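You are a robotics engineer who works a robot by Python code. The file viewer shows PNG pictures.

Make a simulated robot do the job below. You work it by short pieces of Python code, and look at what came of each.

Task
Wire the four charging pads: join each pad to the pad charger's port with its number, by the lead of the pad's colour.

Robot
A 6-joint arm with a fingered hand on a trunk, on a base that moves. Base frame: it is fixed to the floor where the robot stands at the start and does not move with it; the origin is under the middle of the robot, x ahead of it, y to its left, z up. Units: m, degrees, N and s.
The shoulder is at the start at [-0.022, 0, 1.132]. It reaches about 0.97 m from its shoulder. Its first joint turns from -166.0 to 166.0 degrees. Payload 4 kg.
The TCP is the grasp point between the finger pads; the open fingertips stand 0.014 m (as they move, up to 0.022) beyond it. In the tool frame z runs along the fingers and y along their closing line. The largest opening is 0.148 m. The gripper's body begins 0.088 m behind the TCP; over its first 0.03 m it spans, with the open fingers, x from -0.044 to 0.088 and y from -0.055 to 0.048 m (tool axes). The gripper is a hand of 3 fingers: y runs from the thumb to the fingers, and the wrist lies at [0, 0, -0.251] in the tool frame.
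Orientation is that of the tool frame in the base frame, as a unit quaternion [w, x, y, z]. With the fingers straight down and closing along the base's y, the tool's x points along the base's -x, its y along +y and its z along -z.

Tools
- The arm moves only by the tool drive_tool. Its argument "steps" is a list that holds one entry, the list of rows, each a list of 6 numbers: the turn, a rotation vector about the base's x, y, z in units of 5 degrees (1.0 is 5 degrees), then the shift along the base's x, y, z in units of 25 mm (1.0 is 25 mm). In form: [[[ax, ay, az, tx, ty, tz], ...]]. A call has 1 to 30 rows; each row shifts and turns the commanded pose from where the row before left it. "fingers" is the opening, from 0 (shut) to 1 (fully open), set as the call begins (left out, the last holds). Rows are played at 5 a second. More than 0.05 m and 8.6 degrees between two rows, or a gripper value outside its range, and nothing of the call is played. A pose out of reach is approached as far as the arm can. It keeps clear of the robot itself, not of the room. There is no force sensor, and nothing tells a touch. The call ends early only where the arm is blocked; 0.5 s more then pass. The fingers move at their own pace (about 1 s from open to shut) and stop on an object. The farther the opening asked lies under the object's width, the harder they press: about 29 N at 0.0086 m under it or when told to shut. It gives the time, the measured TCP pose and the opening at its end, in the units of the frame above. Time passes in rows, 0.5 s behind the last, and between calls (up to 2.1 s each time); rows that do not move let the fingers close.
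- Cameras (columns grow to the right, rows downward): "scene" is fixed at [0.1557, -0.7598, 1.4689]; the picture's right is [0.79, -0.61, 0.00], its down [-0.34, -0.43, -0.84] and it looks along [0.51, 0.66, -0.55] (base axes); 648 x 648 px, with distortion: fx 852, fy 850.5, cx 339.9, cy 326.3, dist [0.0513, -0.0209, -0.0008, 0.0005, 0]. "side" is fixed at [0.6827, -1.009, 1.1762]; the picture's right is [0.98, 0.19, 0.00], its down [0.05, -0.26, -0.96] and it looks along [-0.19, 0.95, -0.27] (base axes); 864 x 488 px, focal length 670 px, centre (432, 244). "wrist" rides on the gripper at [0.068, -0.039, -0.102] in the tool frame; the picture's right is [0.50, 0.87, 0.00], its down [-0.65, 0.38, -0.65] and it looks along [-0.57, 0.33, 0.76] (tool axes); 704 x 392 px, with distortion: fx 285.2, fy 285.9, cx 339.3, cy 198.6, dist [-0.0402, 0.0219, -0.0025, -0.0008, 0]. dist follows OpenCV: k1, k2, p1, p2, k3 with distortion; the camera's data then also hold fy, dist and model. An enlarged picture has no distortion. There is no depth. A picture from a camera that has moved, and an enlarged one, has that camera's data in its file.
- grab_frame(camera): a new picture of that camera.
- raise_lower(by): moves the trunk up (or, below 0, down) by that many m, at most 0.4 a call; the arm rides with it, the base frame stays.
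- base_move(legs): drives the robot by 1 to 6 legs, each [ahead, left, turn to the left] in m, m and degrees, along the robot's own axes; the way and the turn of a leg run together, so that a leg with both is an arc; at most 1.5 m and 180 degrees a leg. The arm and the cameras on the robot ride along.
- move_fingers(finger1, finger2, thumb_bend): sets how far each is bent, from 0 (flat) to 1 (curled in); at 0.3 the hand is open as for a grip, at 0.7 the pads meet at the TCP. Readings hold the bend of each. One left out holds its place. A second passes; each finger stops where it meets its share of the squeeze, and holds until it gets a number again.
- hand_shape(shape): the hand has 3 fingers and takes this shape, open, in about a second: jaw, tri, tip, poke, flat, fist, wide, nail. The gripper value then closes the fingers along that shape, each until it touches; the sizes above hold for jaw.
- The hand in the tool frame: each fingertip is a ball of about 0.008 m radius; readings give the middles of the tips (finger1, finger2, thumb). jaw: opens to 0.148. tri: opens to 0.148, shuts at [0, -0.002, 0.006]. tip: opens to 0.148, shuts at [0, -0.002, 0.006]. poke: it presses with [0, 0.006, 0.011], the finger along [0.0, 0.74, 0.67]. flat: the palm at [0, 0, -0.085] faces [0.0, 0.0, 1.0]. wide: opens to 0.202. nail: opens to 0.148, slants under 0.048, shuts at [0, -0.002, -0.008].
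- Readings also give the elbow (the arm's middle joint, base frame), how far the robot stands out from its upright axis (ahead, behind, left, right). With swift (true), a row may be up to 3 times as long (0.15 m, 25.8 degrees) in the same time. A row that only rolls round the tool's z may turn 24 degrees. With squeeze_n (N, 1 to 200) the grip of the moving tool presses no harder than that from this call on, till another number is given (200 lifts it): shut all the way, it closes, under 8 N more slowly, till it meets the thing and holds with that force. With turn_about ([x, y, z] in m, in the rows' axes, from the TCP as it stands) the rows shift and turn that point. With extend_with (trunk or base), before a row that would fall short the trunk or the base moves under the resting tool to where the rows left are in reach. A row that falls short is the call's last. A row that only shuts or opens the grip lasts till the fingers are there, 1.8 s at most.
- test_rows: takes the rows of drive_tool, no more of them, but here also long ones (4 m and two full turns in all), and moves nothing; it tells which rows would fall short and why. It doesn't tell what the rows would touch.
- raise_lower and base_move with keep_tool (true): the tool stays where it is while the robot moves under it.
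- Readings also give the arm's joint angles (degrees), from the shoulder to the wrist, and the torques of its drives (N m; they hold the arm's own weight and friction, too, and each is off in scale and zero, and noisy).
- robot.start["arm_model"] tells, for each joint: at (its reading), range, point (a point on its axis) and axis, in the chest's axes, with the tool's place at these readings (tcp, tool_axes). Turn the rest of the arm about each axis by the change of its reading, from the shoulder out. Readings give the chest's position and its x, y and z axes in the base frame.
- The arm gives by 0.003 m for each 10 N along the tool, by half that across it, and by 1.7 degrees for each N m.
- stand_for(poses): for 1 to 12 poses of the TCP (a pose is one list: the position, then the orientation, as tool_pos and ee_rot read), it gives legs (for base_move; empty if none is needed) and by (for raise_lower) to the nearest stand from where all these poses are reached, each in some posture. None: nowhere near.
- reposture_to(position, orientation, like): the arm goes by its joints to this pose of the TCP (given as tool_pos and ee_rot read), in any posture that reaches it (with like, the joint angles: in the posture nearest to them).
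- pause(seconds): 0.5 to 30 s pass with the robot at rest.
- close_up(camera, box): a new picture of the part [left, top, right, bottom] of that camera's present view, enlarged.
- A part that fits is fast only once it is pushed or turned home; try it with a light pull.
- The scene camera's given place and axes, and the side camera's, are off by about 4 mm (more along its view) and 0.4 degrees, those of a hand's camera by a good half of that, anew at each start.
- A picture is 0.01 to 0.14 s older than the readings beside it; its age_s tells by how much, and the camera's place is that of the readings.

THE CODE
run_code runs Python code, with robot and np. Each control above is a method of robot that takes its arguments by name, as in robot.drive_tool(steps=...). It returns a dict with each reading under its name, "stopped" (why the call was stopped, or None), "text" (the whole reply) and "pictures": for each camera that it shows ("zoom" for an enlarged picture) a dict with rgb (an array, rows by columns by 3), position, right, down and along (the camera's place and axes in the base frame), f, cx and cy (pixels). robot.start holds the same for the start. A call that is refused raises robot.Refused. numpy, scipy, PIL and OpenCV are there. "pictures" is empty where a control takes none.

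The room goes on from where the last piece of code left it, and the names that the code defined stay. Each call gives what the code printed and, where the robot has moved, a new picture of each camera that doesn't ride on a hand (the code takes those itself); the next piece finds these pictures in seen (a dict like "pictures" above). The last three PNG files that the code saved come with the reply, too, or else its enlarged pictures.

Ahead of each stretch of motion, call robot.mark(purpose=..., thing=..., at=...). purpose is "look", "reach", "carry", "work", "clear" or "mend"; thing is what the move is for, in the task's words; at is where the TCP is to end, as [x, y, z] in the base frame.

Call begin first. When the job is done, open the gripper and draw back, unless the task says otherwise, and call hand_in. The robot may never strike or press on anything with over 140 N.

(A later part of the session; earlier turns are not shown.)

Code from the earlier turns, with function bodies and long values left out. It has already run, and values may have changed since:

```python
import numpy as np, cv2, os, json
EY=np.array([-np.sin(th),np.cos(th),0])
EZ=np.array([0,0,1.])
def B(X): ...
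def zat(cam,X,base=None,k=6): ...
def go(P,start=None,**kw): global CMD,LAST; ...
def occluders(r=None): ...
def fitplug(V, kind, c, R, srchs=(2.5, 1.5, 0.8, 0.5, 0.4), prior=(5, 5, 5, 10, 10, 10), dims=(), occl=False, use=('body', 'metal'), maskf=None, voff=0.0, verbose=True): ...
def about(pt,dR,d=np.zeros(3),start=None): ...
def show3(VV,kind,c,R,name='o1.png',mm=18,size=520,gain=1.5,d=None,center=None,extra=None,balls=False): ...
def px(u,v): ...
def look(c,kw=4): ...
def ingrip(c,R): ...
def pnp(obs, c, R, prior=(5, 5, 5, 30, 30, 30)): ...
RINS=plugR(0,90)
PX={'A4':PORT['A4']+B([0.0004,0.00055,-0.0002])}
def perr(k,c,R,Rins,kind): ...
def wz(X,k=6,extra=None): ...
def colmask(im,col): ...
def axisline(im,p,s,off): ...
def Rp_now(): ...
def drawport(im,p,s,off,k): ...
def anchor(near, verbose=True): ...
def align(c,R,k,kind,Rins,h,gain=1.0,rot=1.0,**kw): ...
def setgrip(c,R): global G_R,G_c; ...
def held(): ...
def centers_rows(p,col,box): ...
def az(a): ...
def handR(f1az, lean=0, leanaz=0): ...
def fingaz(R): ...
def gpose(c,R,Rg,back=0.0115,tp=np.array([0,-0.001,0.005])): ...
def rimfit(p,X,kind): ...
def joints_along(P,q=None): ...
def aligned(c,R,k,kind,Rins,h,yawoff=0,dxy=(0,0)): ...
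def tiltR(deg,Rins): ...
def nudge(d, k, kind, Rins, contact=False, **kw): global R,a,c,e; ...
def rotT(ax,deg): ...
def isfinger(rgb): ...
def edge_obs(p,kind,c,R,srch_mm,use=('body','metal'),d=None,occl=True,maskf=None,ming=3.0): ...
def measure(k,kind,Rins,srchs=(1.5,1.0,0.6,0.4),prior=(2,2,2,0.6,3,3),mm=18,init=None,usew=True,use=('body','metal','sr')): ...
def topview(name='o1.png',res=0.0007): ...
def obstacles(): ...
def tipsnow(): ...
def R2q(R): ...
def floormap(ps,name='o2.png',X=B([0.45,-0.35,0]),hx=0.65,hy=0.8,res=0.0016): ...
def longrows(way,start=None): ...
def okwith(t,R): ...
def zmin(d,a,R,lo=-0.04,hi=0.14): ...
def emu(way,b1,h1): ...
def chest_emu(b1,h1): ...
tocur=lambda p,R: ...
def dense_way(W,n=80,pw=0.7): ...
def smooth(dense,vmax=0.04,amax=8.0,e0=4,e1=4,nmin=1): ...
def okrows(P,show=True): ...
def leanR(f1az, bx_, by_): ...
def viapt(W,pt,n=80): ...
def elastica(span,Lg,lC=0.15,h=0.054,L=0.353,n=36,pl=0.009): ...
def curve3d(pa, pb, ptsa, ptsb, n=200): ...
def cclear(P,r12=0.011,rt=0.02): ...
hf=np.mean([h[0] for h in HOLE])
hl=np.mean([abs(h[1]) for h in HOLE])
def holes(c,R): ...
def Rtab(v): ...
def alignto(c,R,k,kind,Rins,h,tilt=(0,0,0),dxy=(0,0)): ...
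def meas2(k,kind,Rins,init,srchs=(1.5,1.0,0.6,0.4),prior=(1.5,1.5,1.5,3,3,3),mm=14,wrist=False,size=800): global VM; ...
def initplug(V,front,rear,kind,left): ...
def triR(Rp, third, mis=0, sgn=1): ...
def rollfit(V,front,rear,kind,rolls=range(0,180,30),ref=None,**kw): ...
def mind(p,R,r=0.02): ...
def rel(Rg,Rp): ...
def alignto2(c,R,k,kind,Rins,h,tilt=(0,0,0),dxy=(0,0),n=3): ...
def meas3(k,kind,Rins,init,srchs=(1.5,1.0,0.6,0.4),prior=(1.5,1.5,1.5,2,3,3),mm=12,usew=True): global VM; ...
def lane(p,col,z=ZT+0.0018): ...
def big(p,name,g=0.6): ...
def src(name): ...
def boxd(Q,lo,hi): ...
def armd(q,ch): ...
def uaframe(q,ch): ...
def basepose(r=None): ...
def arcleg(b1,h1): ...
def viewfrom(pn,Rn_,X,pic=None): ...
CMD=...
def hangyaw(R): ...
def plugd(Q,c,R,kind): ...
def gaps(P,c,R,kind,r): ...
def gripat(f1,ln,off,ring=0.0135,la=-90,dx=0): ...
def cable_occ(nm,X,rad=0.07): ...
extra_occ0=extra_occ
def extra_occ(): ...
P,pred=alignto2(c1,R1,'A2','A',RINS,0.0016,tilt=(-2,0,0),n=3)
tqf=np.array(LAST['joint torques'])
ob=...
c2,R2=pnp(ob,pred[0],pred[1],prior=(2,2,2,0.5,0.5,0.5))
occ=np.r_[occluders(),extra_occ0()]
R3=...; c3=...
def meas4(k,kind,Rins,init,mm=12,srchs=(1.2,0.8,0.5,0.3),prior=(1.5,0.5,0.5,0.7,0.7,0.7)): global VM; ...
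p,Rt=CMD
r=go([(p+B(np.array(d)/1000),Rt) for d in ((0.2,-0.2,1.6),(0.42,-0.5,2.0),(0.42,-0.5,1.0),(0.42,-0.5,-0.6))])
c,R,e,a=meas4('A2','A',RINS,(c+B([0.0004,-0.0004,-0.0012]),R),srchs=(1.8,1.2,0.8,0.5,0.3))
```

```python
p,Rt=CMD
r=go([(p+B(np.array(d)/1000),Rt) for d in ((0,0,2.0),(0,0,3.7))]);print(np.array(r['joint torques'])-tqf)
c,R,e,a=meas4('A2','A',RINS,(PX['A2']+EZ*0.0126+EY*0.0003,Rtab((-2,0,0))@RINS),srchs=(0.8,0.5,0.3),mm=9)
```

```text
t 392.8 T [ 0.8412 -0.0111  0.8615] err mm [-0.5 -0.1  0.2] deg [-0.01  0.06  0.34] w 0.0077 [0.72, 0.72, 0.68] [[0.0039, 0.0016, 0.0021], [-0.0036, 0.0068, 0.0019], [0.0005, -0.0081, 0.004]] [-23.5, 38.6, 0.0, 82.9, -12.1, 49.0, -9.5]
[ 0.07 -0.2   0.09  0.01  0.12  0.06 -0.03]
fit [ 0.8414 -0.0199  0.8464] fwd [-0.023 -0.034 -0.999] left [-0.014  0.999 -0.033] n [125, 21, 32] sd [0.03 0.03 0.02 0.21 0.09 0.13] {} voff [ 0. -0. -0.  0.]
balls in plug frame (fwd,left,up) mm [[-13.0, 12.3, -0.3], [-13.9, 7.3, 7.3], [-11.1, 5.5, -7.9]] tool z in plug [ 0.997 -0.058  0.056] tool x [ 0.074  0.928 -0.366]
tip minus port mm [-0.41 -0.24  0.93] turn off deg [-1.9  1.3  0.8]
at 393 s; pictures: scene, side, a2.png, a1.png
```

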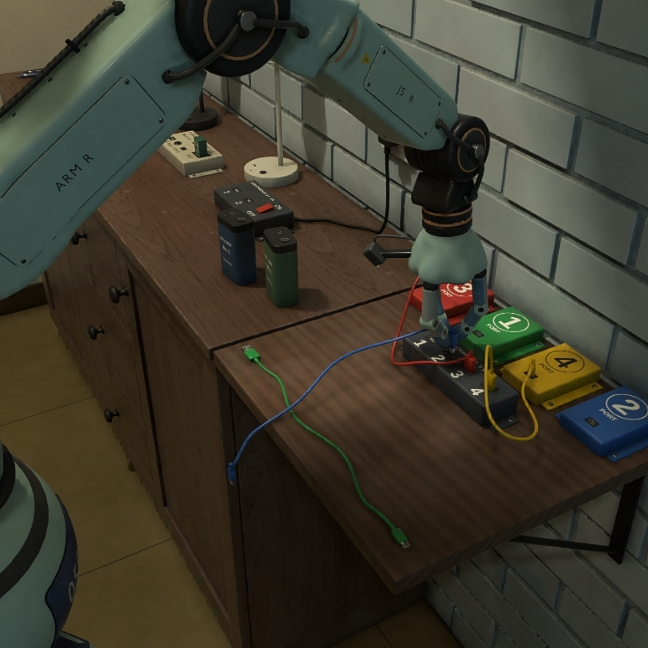

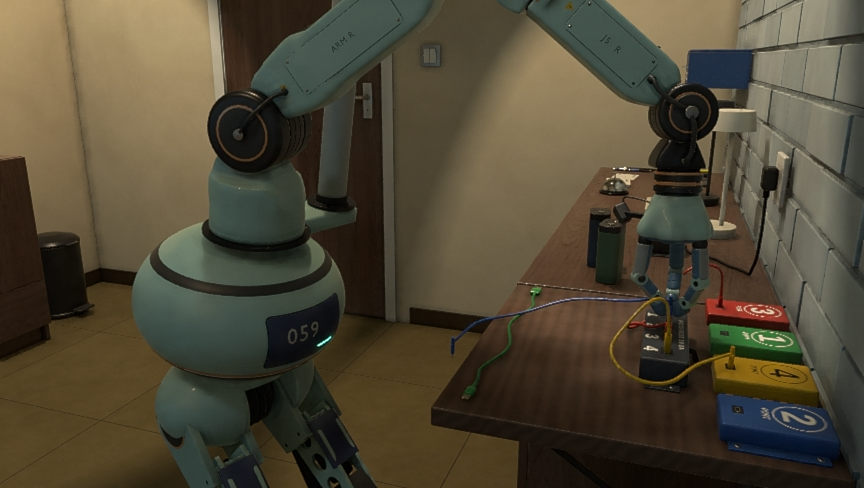

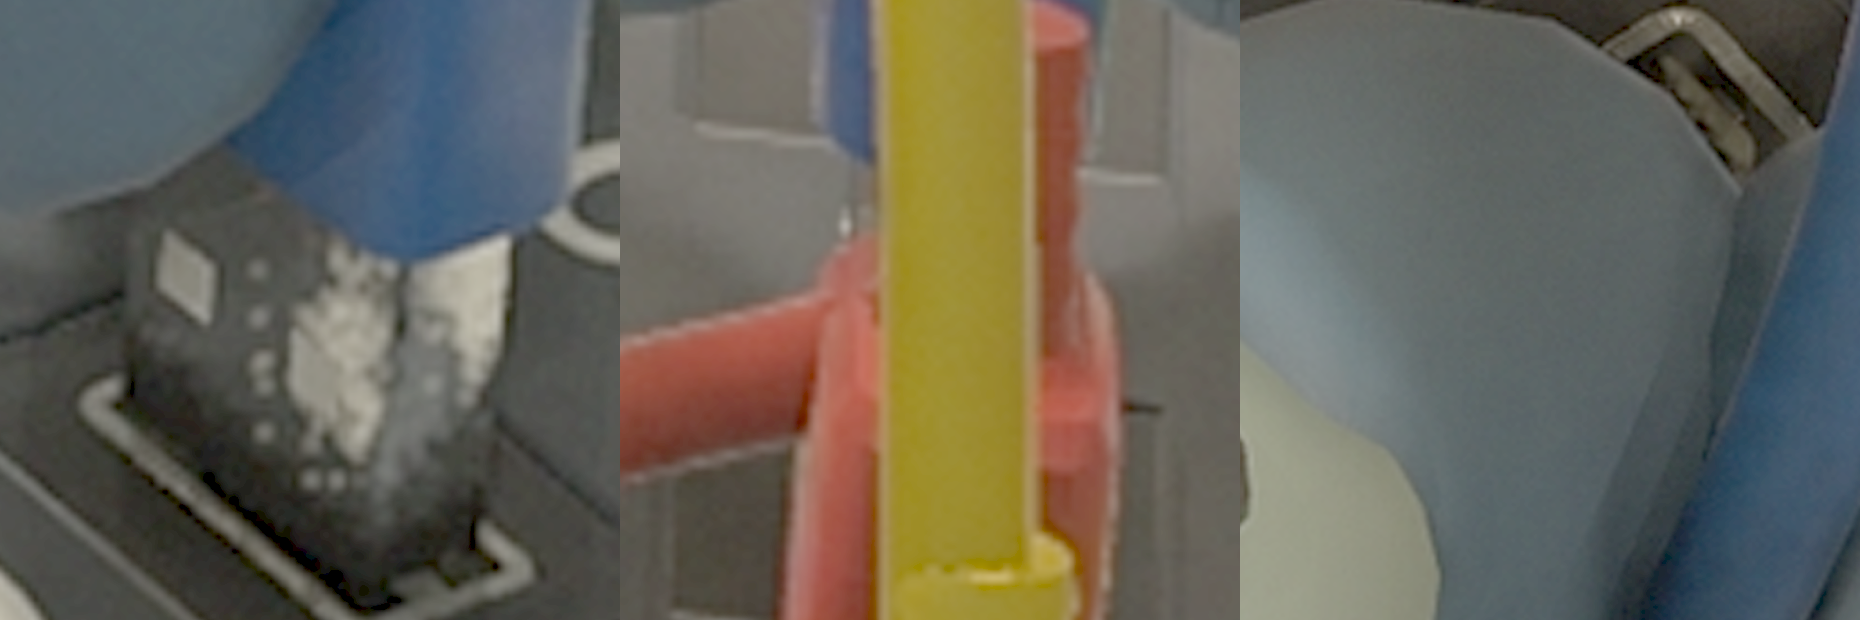

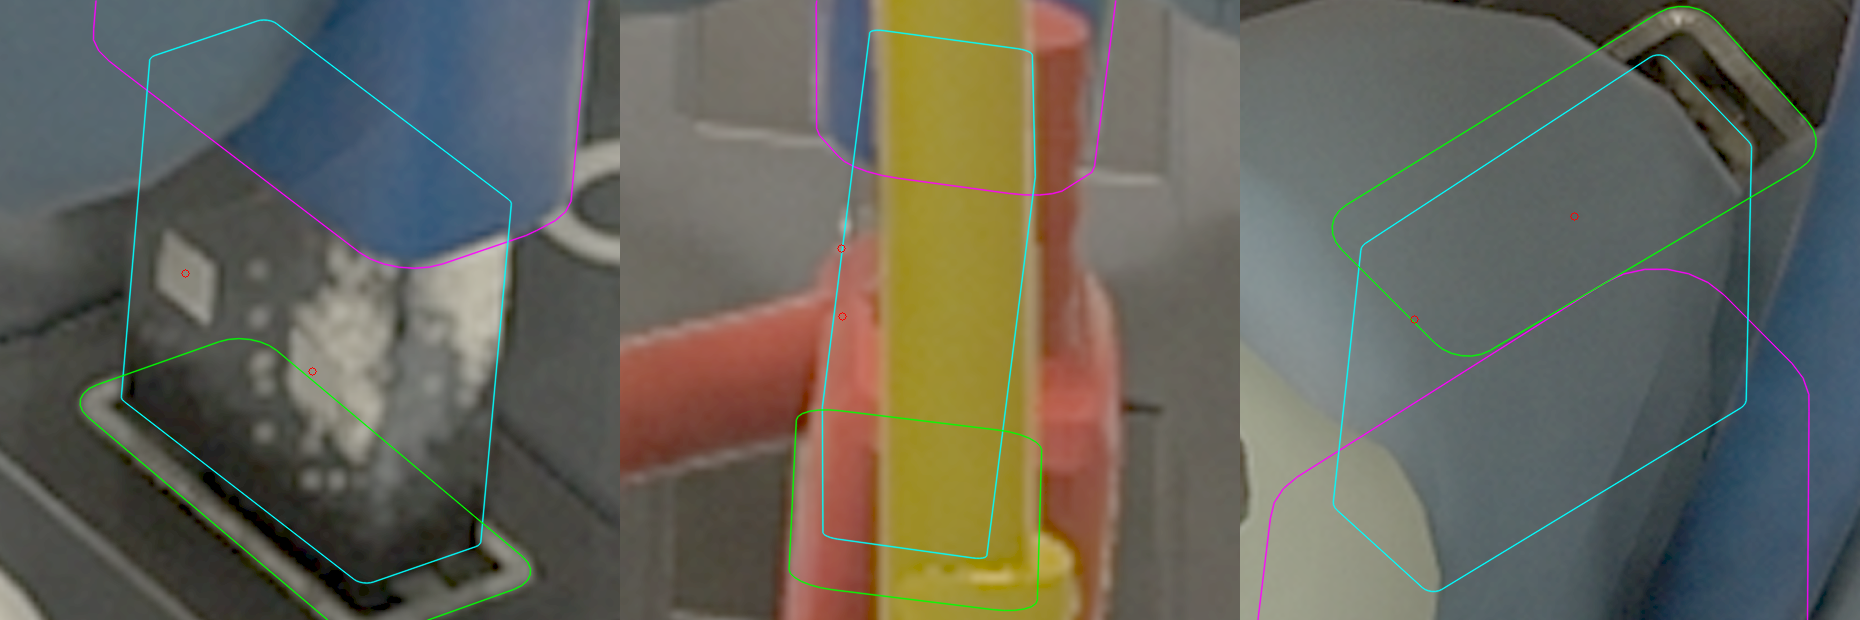

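```python
P,pred=alignto2(c,R,'A2','A',RINS,0.0003,tilt=(-2,0,0),dxy=(0.00005,-0.00005),n=2);okrows(P)
r=go(P);print(np.array(r['joint torques'])-tqf)
c,R,e,a=meas4('A2','A',RINS,pred,srchs=(0.8,0.5,0.3),mm=9)
```

```text
2 joints min [-24.  38.  84. -13.  47.  -8.   0.] max [-24.  38.  85. -13.  47.  -8.   0.] step 0.0 every row is in reach
t 394.0 T [ 0.8408 -0.0113  0.8602] err mm [-0.9 -0.4 -0.4] deg [0.09 0.43 0.32] w 0.0077 [0.72, 0.72, 0.68] [[0.0039, 0.0016, 0.0021], [-0.0036, 0.0068, 0.0019], [0.0005, -0.0081, 0.004]] [-23.6, 38.1, 0.0, 84.1, -12.6, 47.4, -8.1]
[-0.04  0.09  0.21 -0.08  0.21  0.29  0.  ]
fit [ 0.8415 -0.0193  0.8455] fwd [ 0.013 -0.02  -1.   ] left [-0.016  1.    -0.02 ] n [87, 18, 27] sd [0.03 0.05 0.03 0.23 0.15 0.2 ] {} voff [ 0. -0. -0. -0.]
balls in plug frame (fwd,left,up) mm [[-12.5, 11.8, -0.1], [-13.3, 6.7, 7.4], [-10.8, 5.1, -7.9]] tool z in plug [ 0.997 -0.072  0.035] tool x [ 0.079  0.932 -0.353]
tip minus port mm [ 0.04  0.47 -0.03] turn off deg [-1.1 -0.8  0.9]
at 394 s; pictures: scene, side, a2.png, a1.png
```

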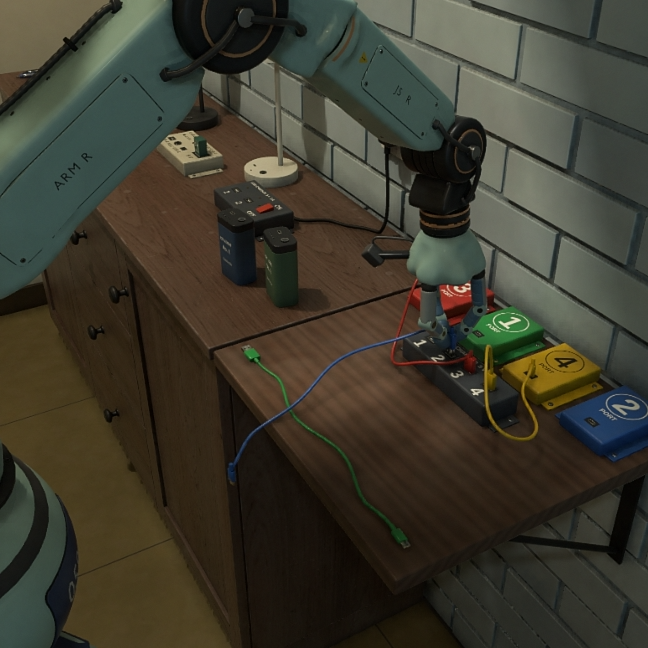

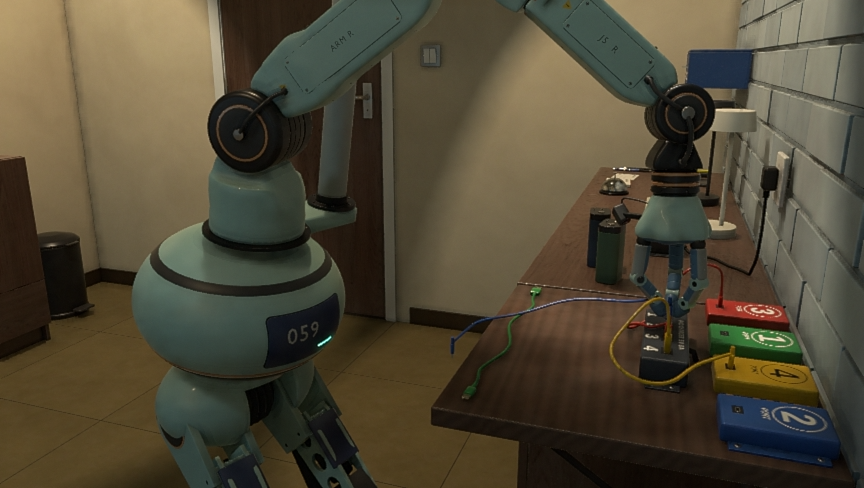

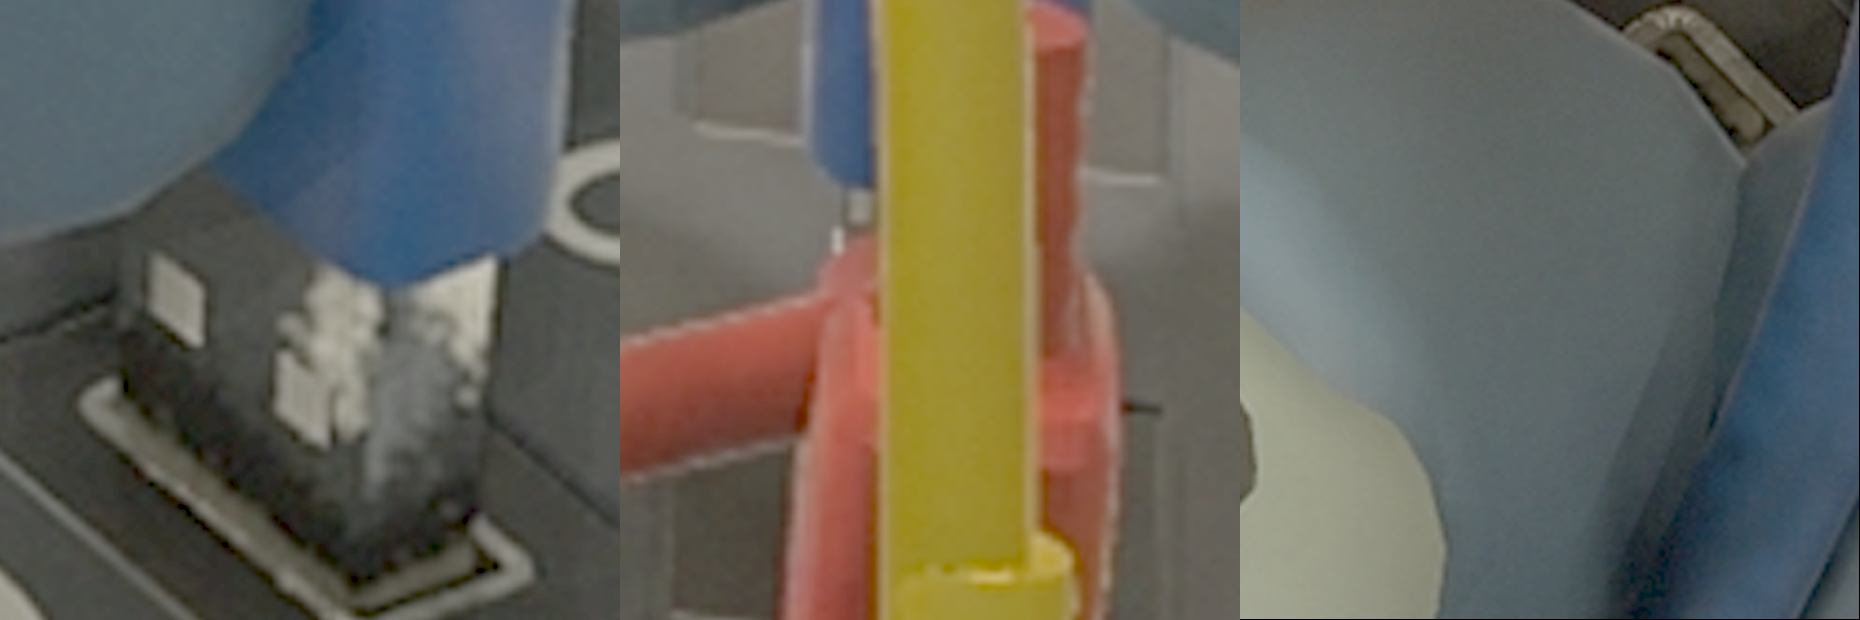

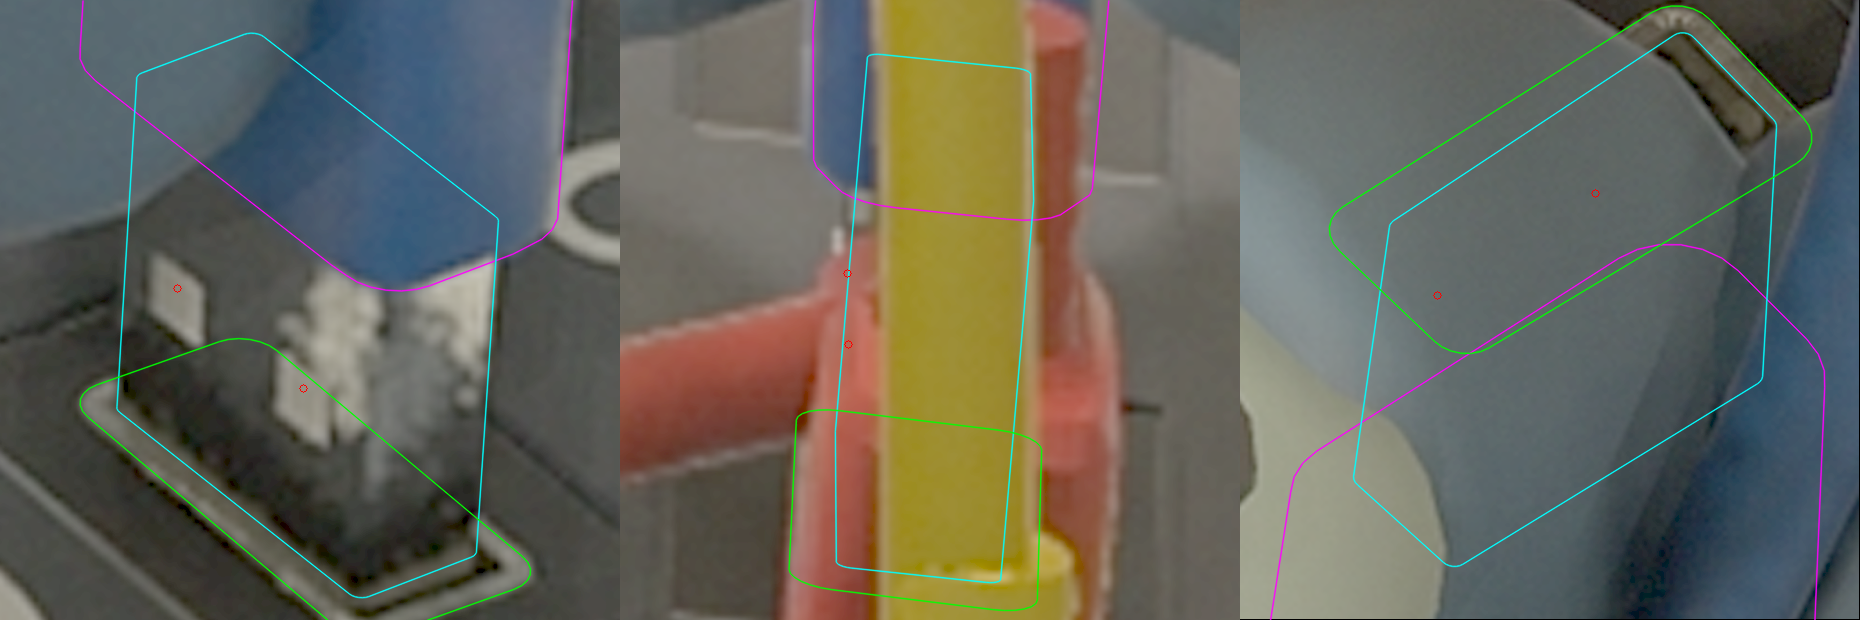

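```python
tip=c+R[:,0]*0.0116
P=[about(tip,Rtab((0,0.2,-0.8)),B(np.array(d)/1000)) for d in ((0.0,-0.5,0.25),(0.0,-0.55,0.1),(0,-0.55,-1.0),(0,-0.55,-2.8))]
r=go(P);print(np.array(r['joint torques'])-tqf)
c,R,e,a=meas4('A2','A',RINS,(c+B([0,-0.0004,-0.0015]),Rtab((0,0.2,-0.8))@R),srchs=(2,1.5,1.0,0.5,0.3),mm=11)
```

```text
t 395.2 T [ 0.8419 -0.012   0.8601] err mm [ 0.  -0.6  2.3] deg [0.02 0.24 0.06] w 0.008 [0.72, 0.72, 0.68] [[0.0039, 0.0016, 0.0021], [-0.0036, 0.0068, 0.0019], [0.0005, -0.0081, 0.004]] [-23.5, 38.4, 0.0, 83.7, -12.6, 47.5, -7.3]
[ 0.16  3.9   0.17  1.59  0.07 -0.05  0.06]
fit [ 0.8423 -0.0203  0.8458] fwd [-0.001 -0.029 -1.   ] left [ 0.001  1.    -0.029] n [86, 27, 26] sd [0.04 0.04 0.03 0.21 0.16 0.21] {} voff [-0. -0.  0. -0.]
balls in plug frame (fwd,left,up) mm [[-12.2, 12.0, -0.2], [-13.1, 6.8, 7.3], [-10.4, 5.2, -8.0]] tool z in plug [ 0.997 -0.064  0.048] tool x [ 0.077  0.933 -0.351]
tip minus port mm [ 0.73 -0.63  0.26] turn off deg [-1.6  0.  -0.1]
at 395 s; pictures: scene, side, a2.png, a1.png
```

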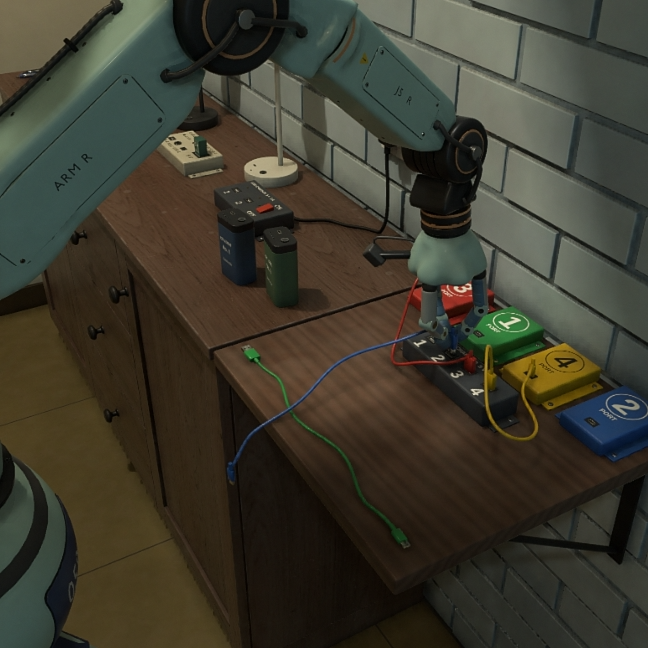

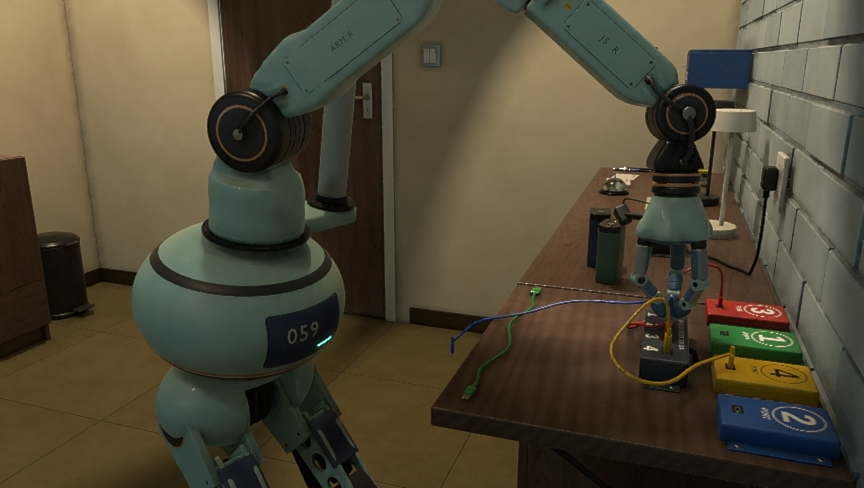

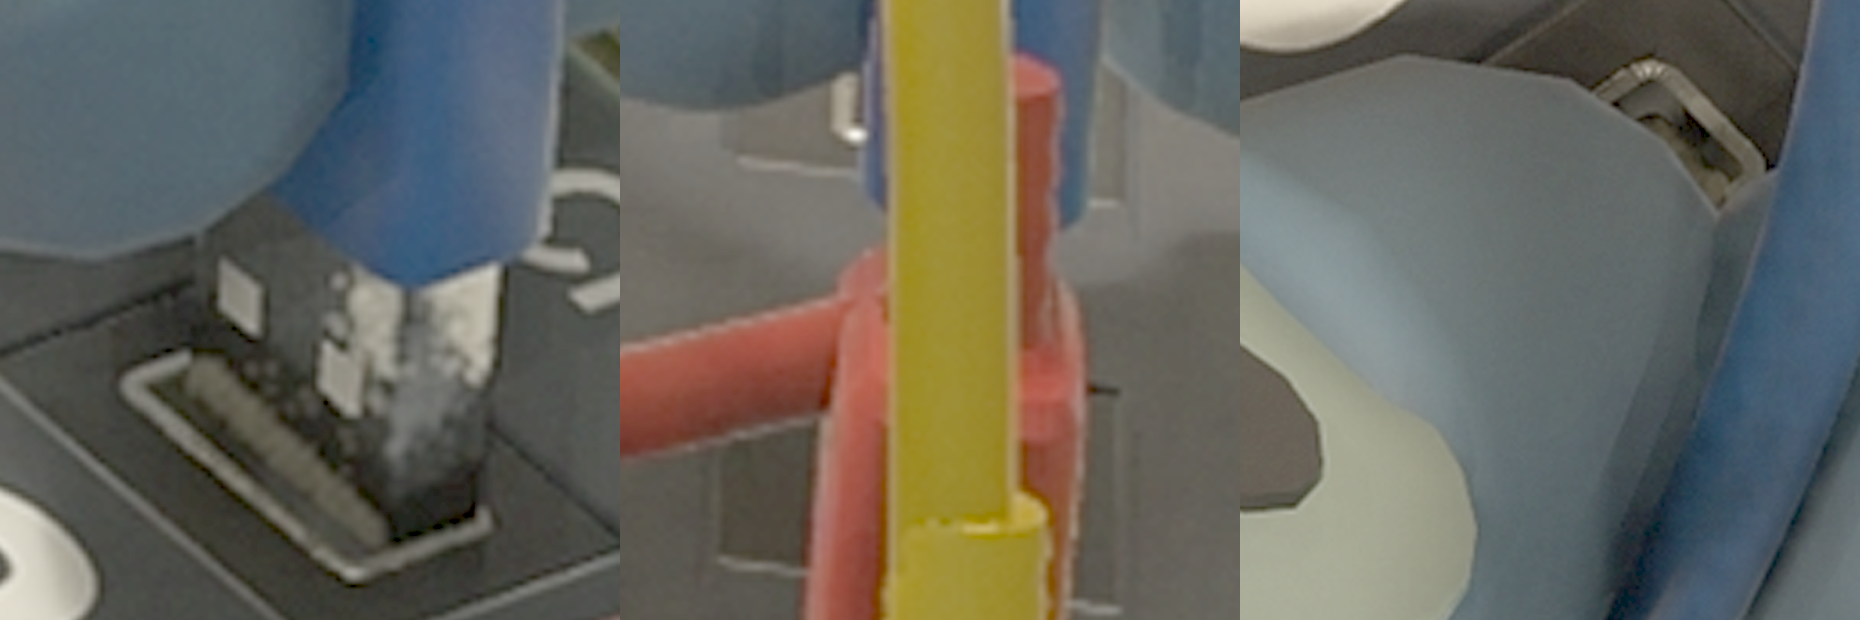

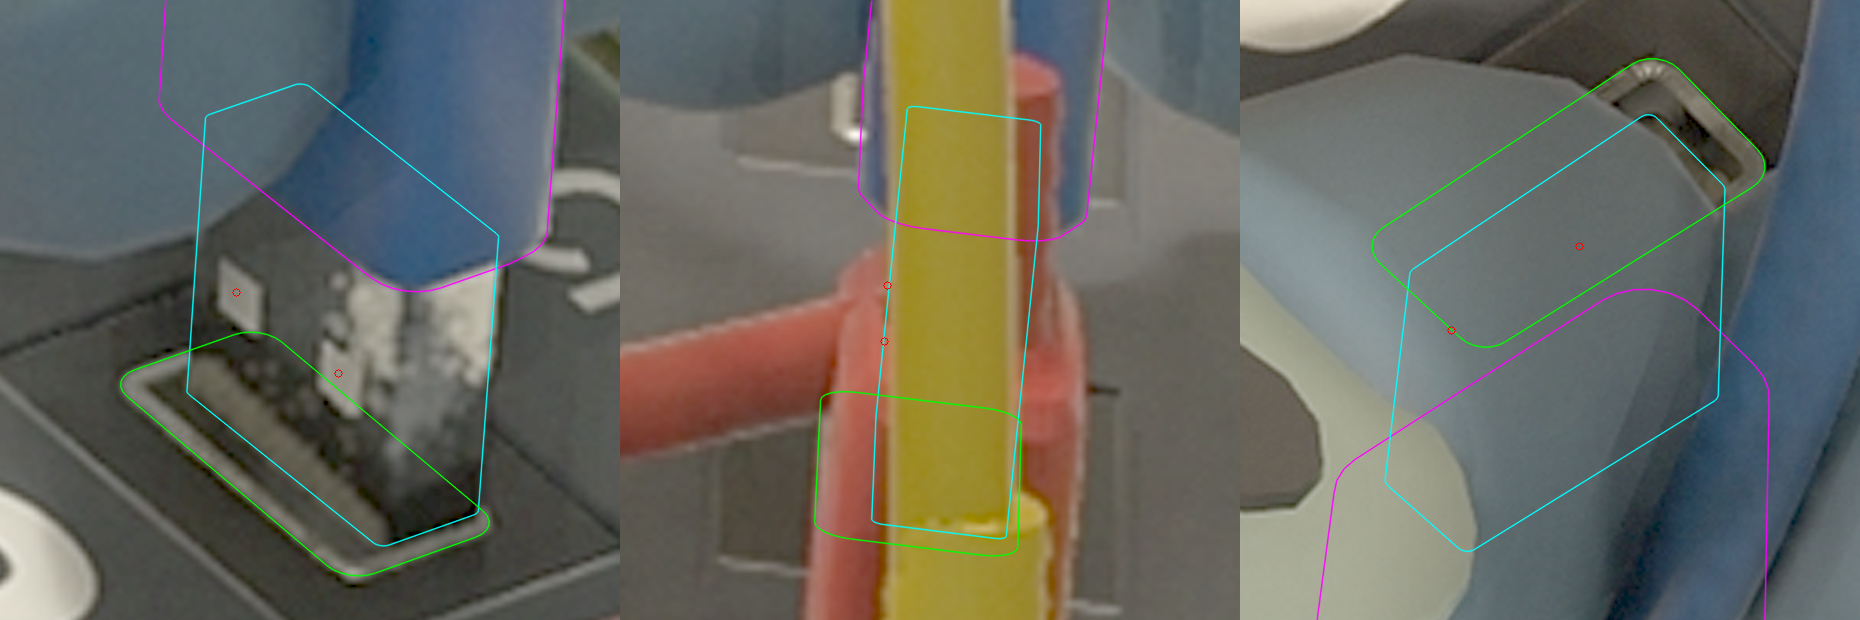

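```python
p,Rt=CMD
r=go([(p+B(np.array(d)/1000),Rt) for d in ((0,0,1.6),(-0.3,0.1,2.0),(-0.6,0.25,2.0),(-0.85,0.4,2.0))]);print(np.array(r['joint torques'])-tqf)
c,R,e,a=meas4('A2','A',RINS,(c+B([-0.0005,0.0003,-0.0001]),R),srchs=(1.2,0.8,0.5,0.3),mm=11)
```

```text
t 396.2 T [ 0.8424 -0.0117  0.8603] err mm [ 1.3 -0.8  0.5] deg [0.02 0.24 0.06] w 0.0077 [0.72, 0.72, 0.68] [[0.0039, 0.0016, 0.0021], [-0.0024, 0.0078, 0.0033], [0.0005, -0.0081, 0.004]] [-23.5, 38.2, 0.0, 84.0, -12.6, 47.4, -7.3]
[ 0.63  1.59  0.11  0.8  -0.03  0.25 -0.02]
fit [ 0.8415 -0.0203  0.8454] fwd [ 0.013 -0.024 -1.   ] left [-0.01   1.    -0.024] n [84, 16, 24] sd [0.03 0.05 0.03 0.22 0.16 0.21] {} voff [ 0. -0. -0. -0.]
balls in plug frame (fwd,left,up) mm [[-12.7, 12.2, 1.4], [-12.0, 8.3, 9.4], [-11.0, 5.6, -6.5]] tool z in plug [ 0.997 -0.069  0.034] tool x [ 0.076  0.937 -0.341]
tip minus port mm [ 0.07 -0.51 -0.1 ] turn off deg [-1.4 -0.7  0.6]
at 396 s; pictures: scene, side, a2.png, a1.png
```

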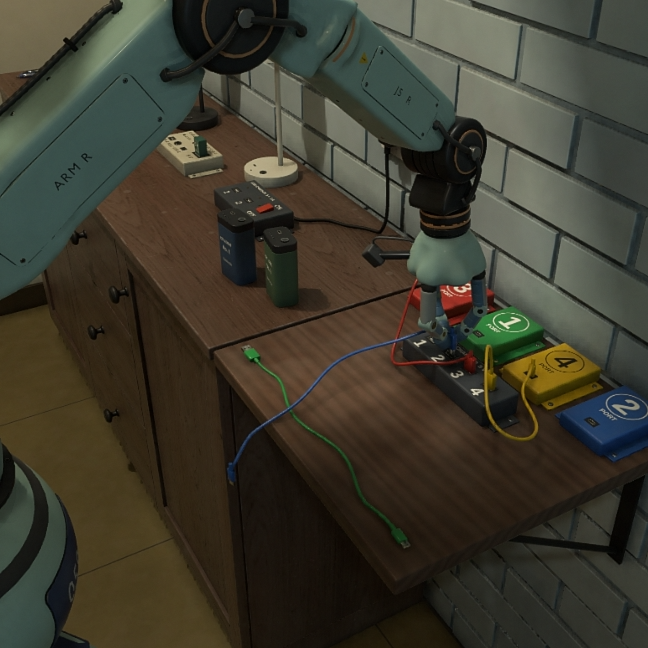

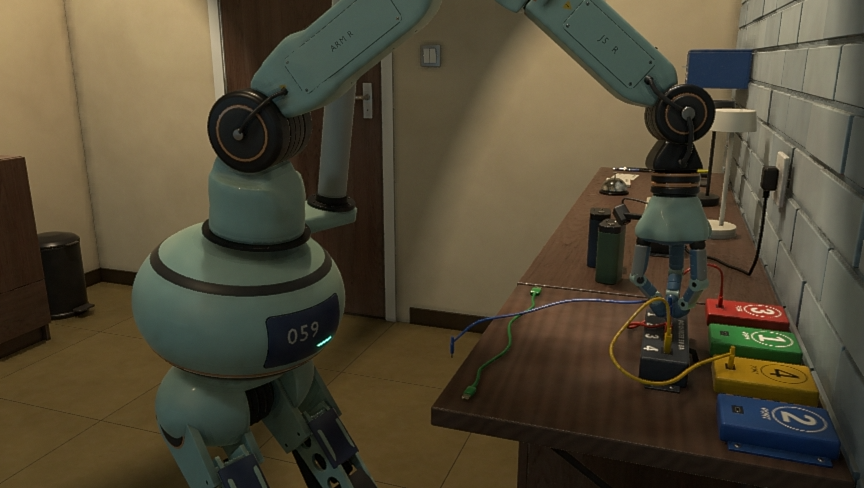

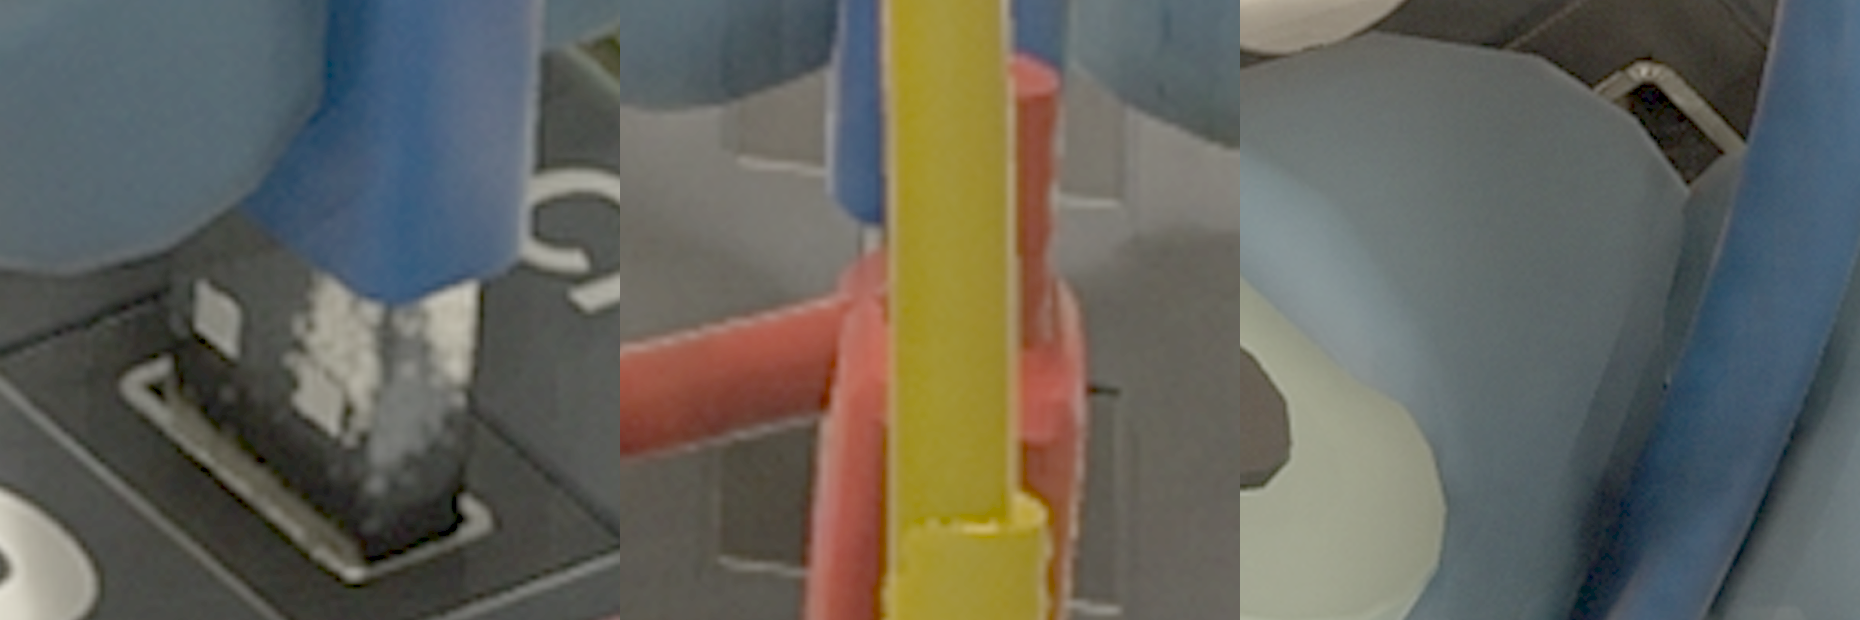

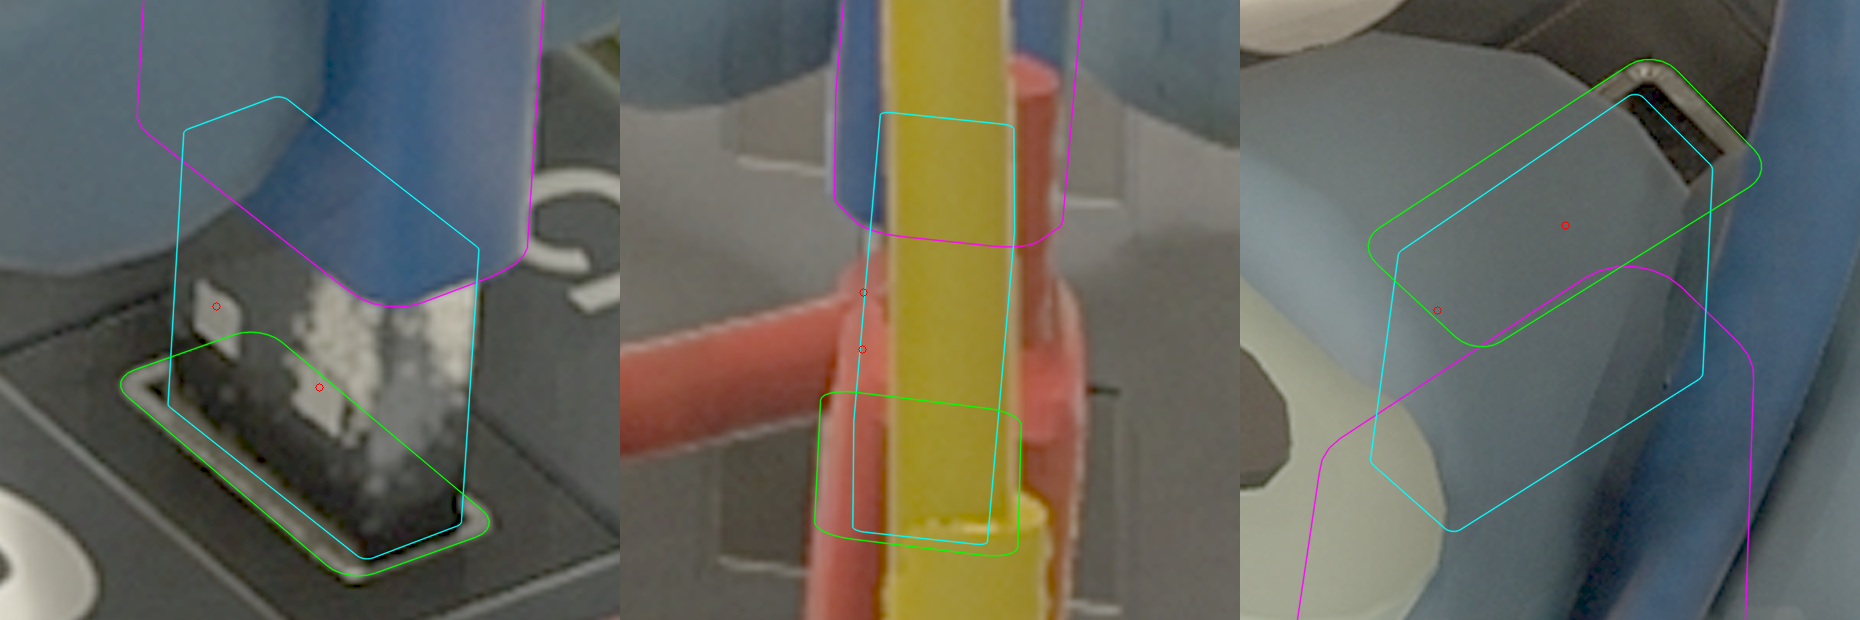

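```python
p,Rt=CMD
r=go([(p+B(np.array(d)/1000),Rt) for d in ((0,0.3,0),(0,0.55,-0.1),(0,0.75,-0.5),(0,0.75,-1.6))]);print(np.array(r['joint torques'])-tqf)
c,R,e,a=meas4('A2','A',RINS,(c+B([0,0.0004,-0.0012]),R),srchs=(2,1.5,1.0,0.5,0.3),mm=11)
```

```text
t 397.7 T [ 0.8411 -0.0109  0.8581] err mm [ 0.  -0.7 -0.1] deg [0.02 0.24 0.06] w 0.0077 [0.72, 0.72, 0.68] [[0.0039, 0.0016, 0.0021], [-0.0024, 0.0078, 0.0033], [0.0005, -0.0081, 0.004]] [-23.6, 38.3, 0.0, 84.1, -12.7, 47.3, -7.0]
[ 0.83  1.28  0.21  0.83  0.18  0.17 -0.06]
fit [ 0.8418 -0.0189  0.8438] fwd [ 0.017 -0.053 -0.998] left [-0.022  0.998 -0.053] n [81, 19, 22] sd [0.03 0.05 0.03 0.26 0.17 0.2 ] {} voff [-0. -0.  0. -0.]
balls in plug frame (fwd,left,up) mm [[-12.5, 11.3, -0.0], [-11.7, 7.4, 7.9], [-10.6, 4.9, -8.0]] tool z in plug [ 0.999 -0.041  0.03 ] tool x [ 0.048  0.943 -0.33 ]
tip minus port mm [ 0.41  0.5  -1.73] turn off deg [-3.  -0.9  1.3]
at 398 s; pictures: scene, side, a2.png, a1.png
```

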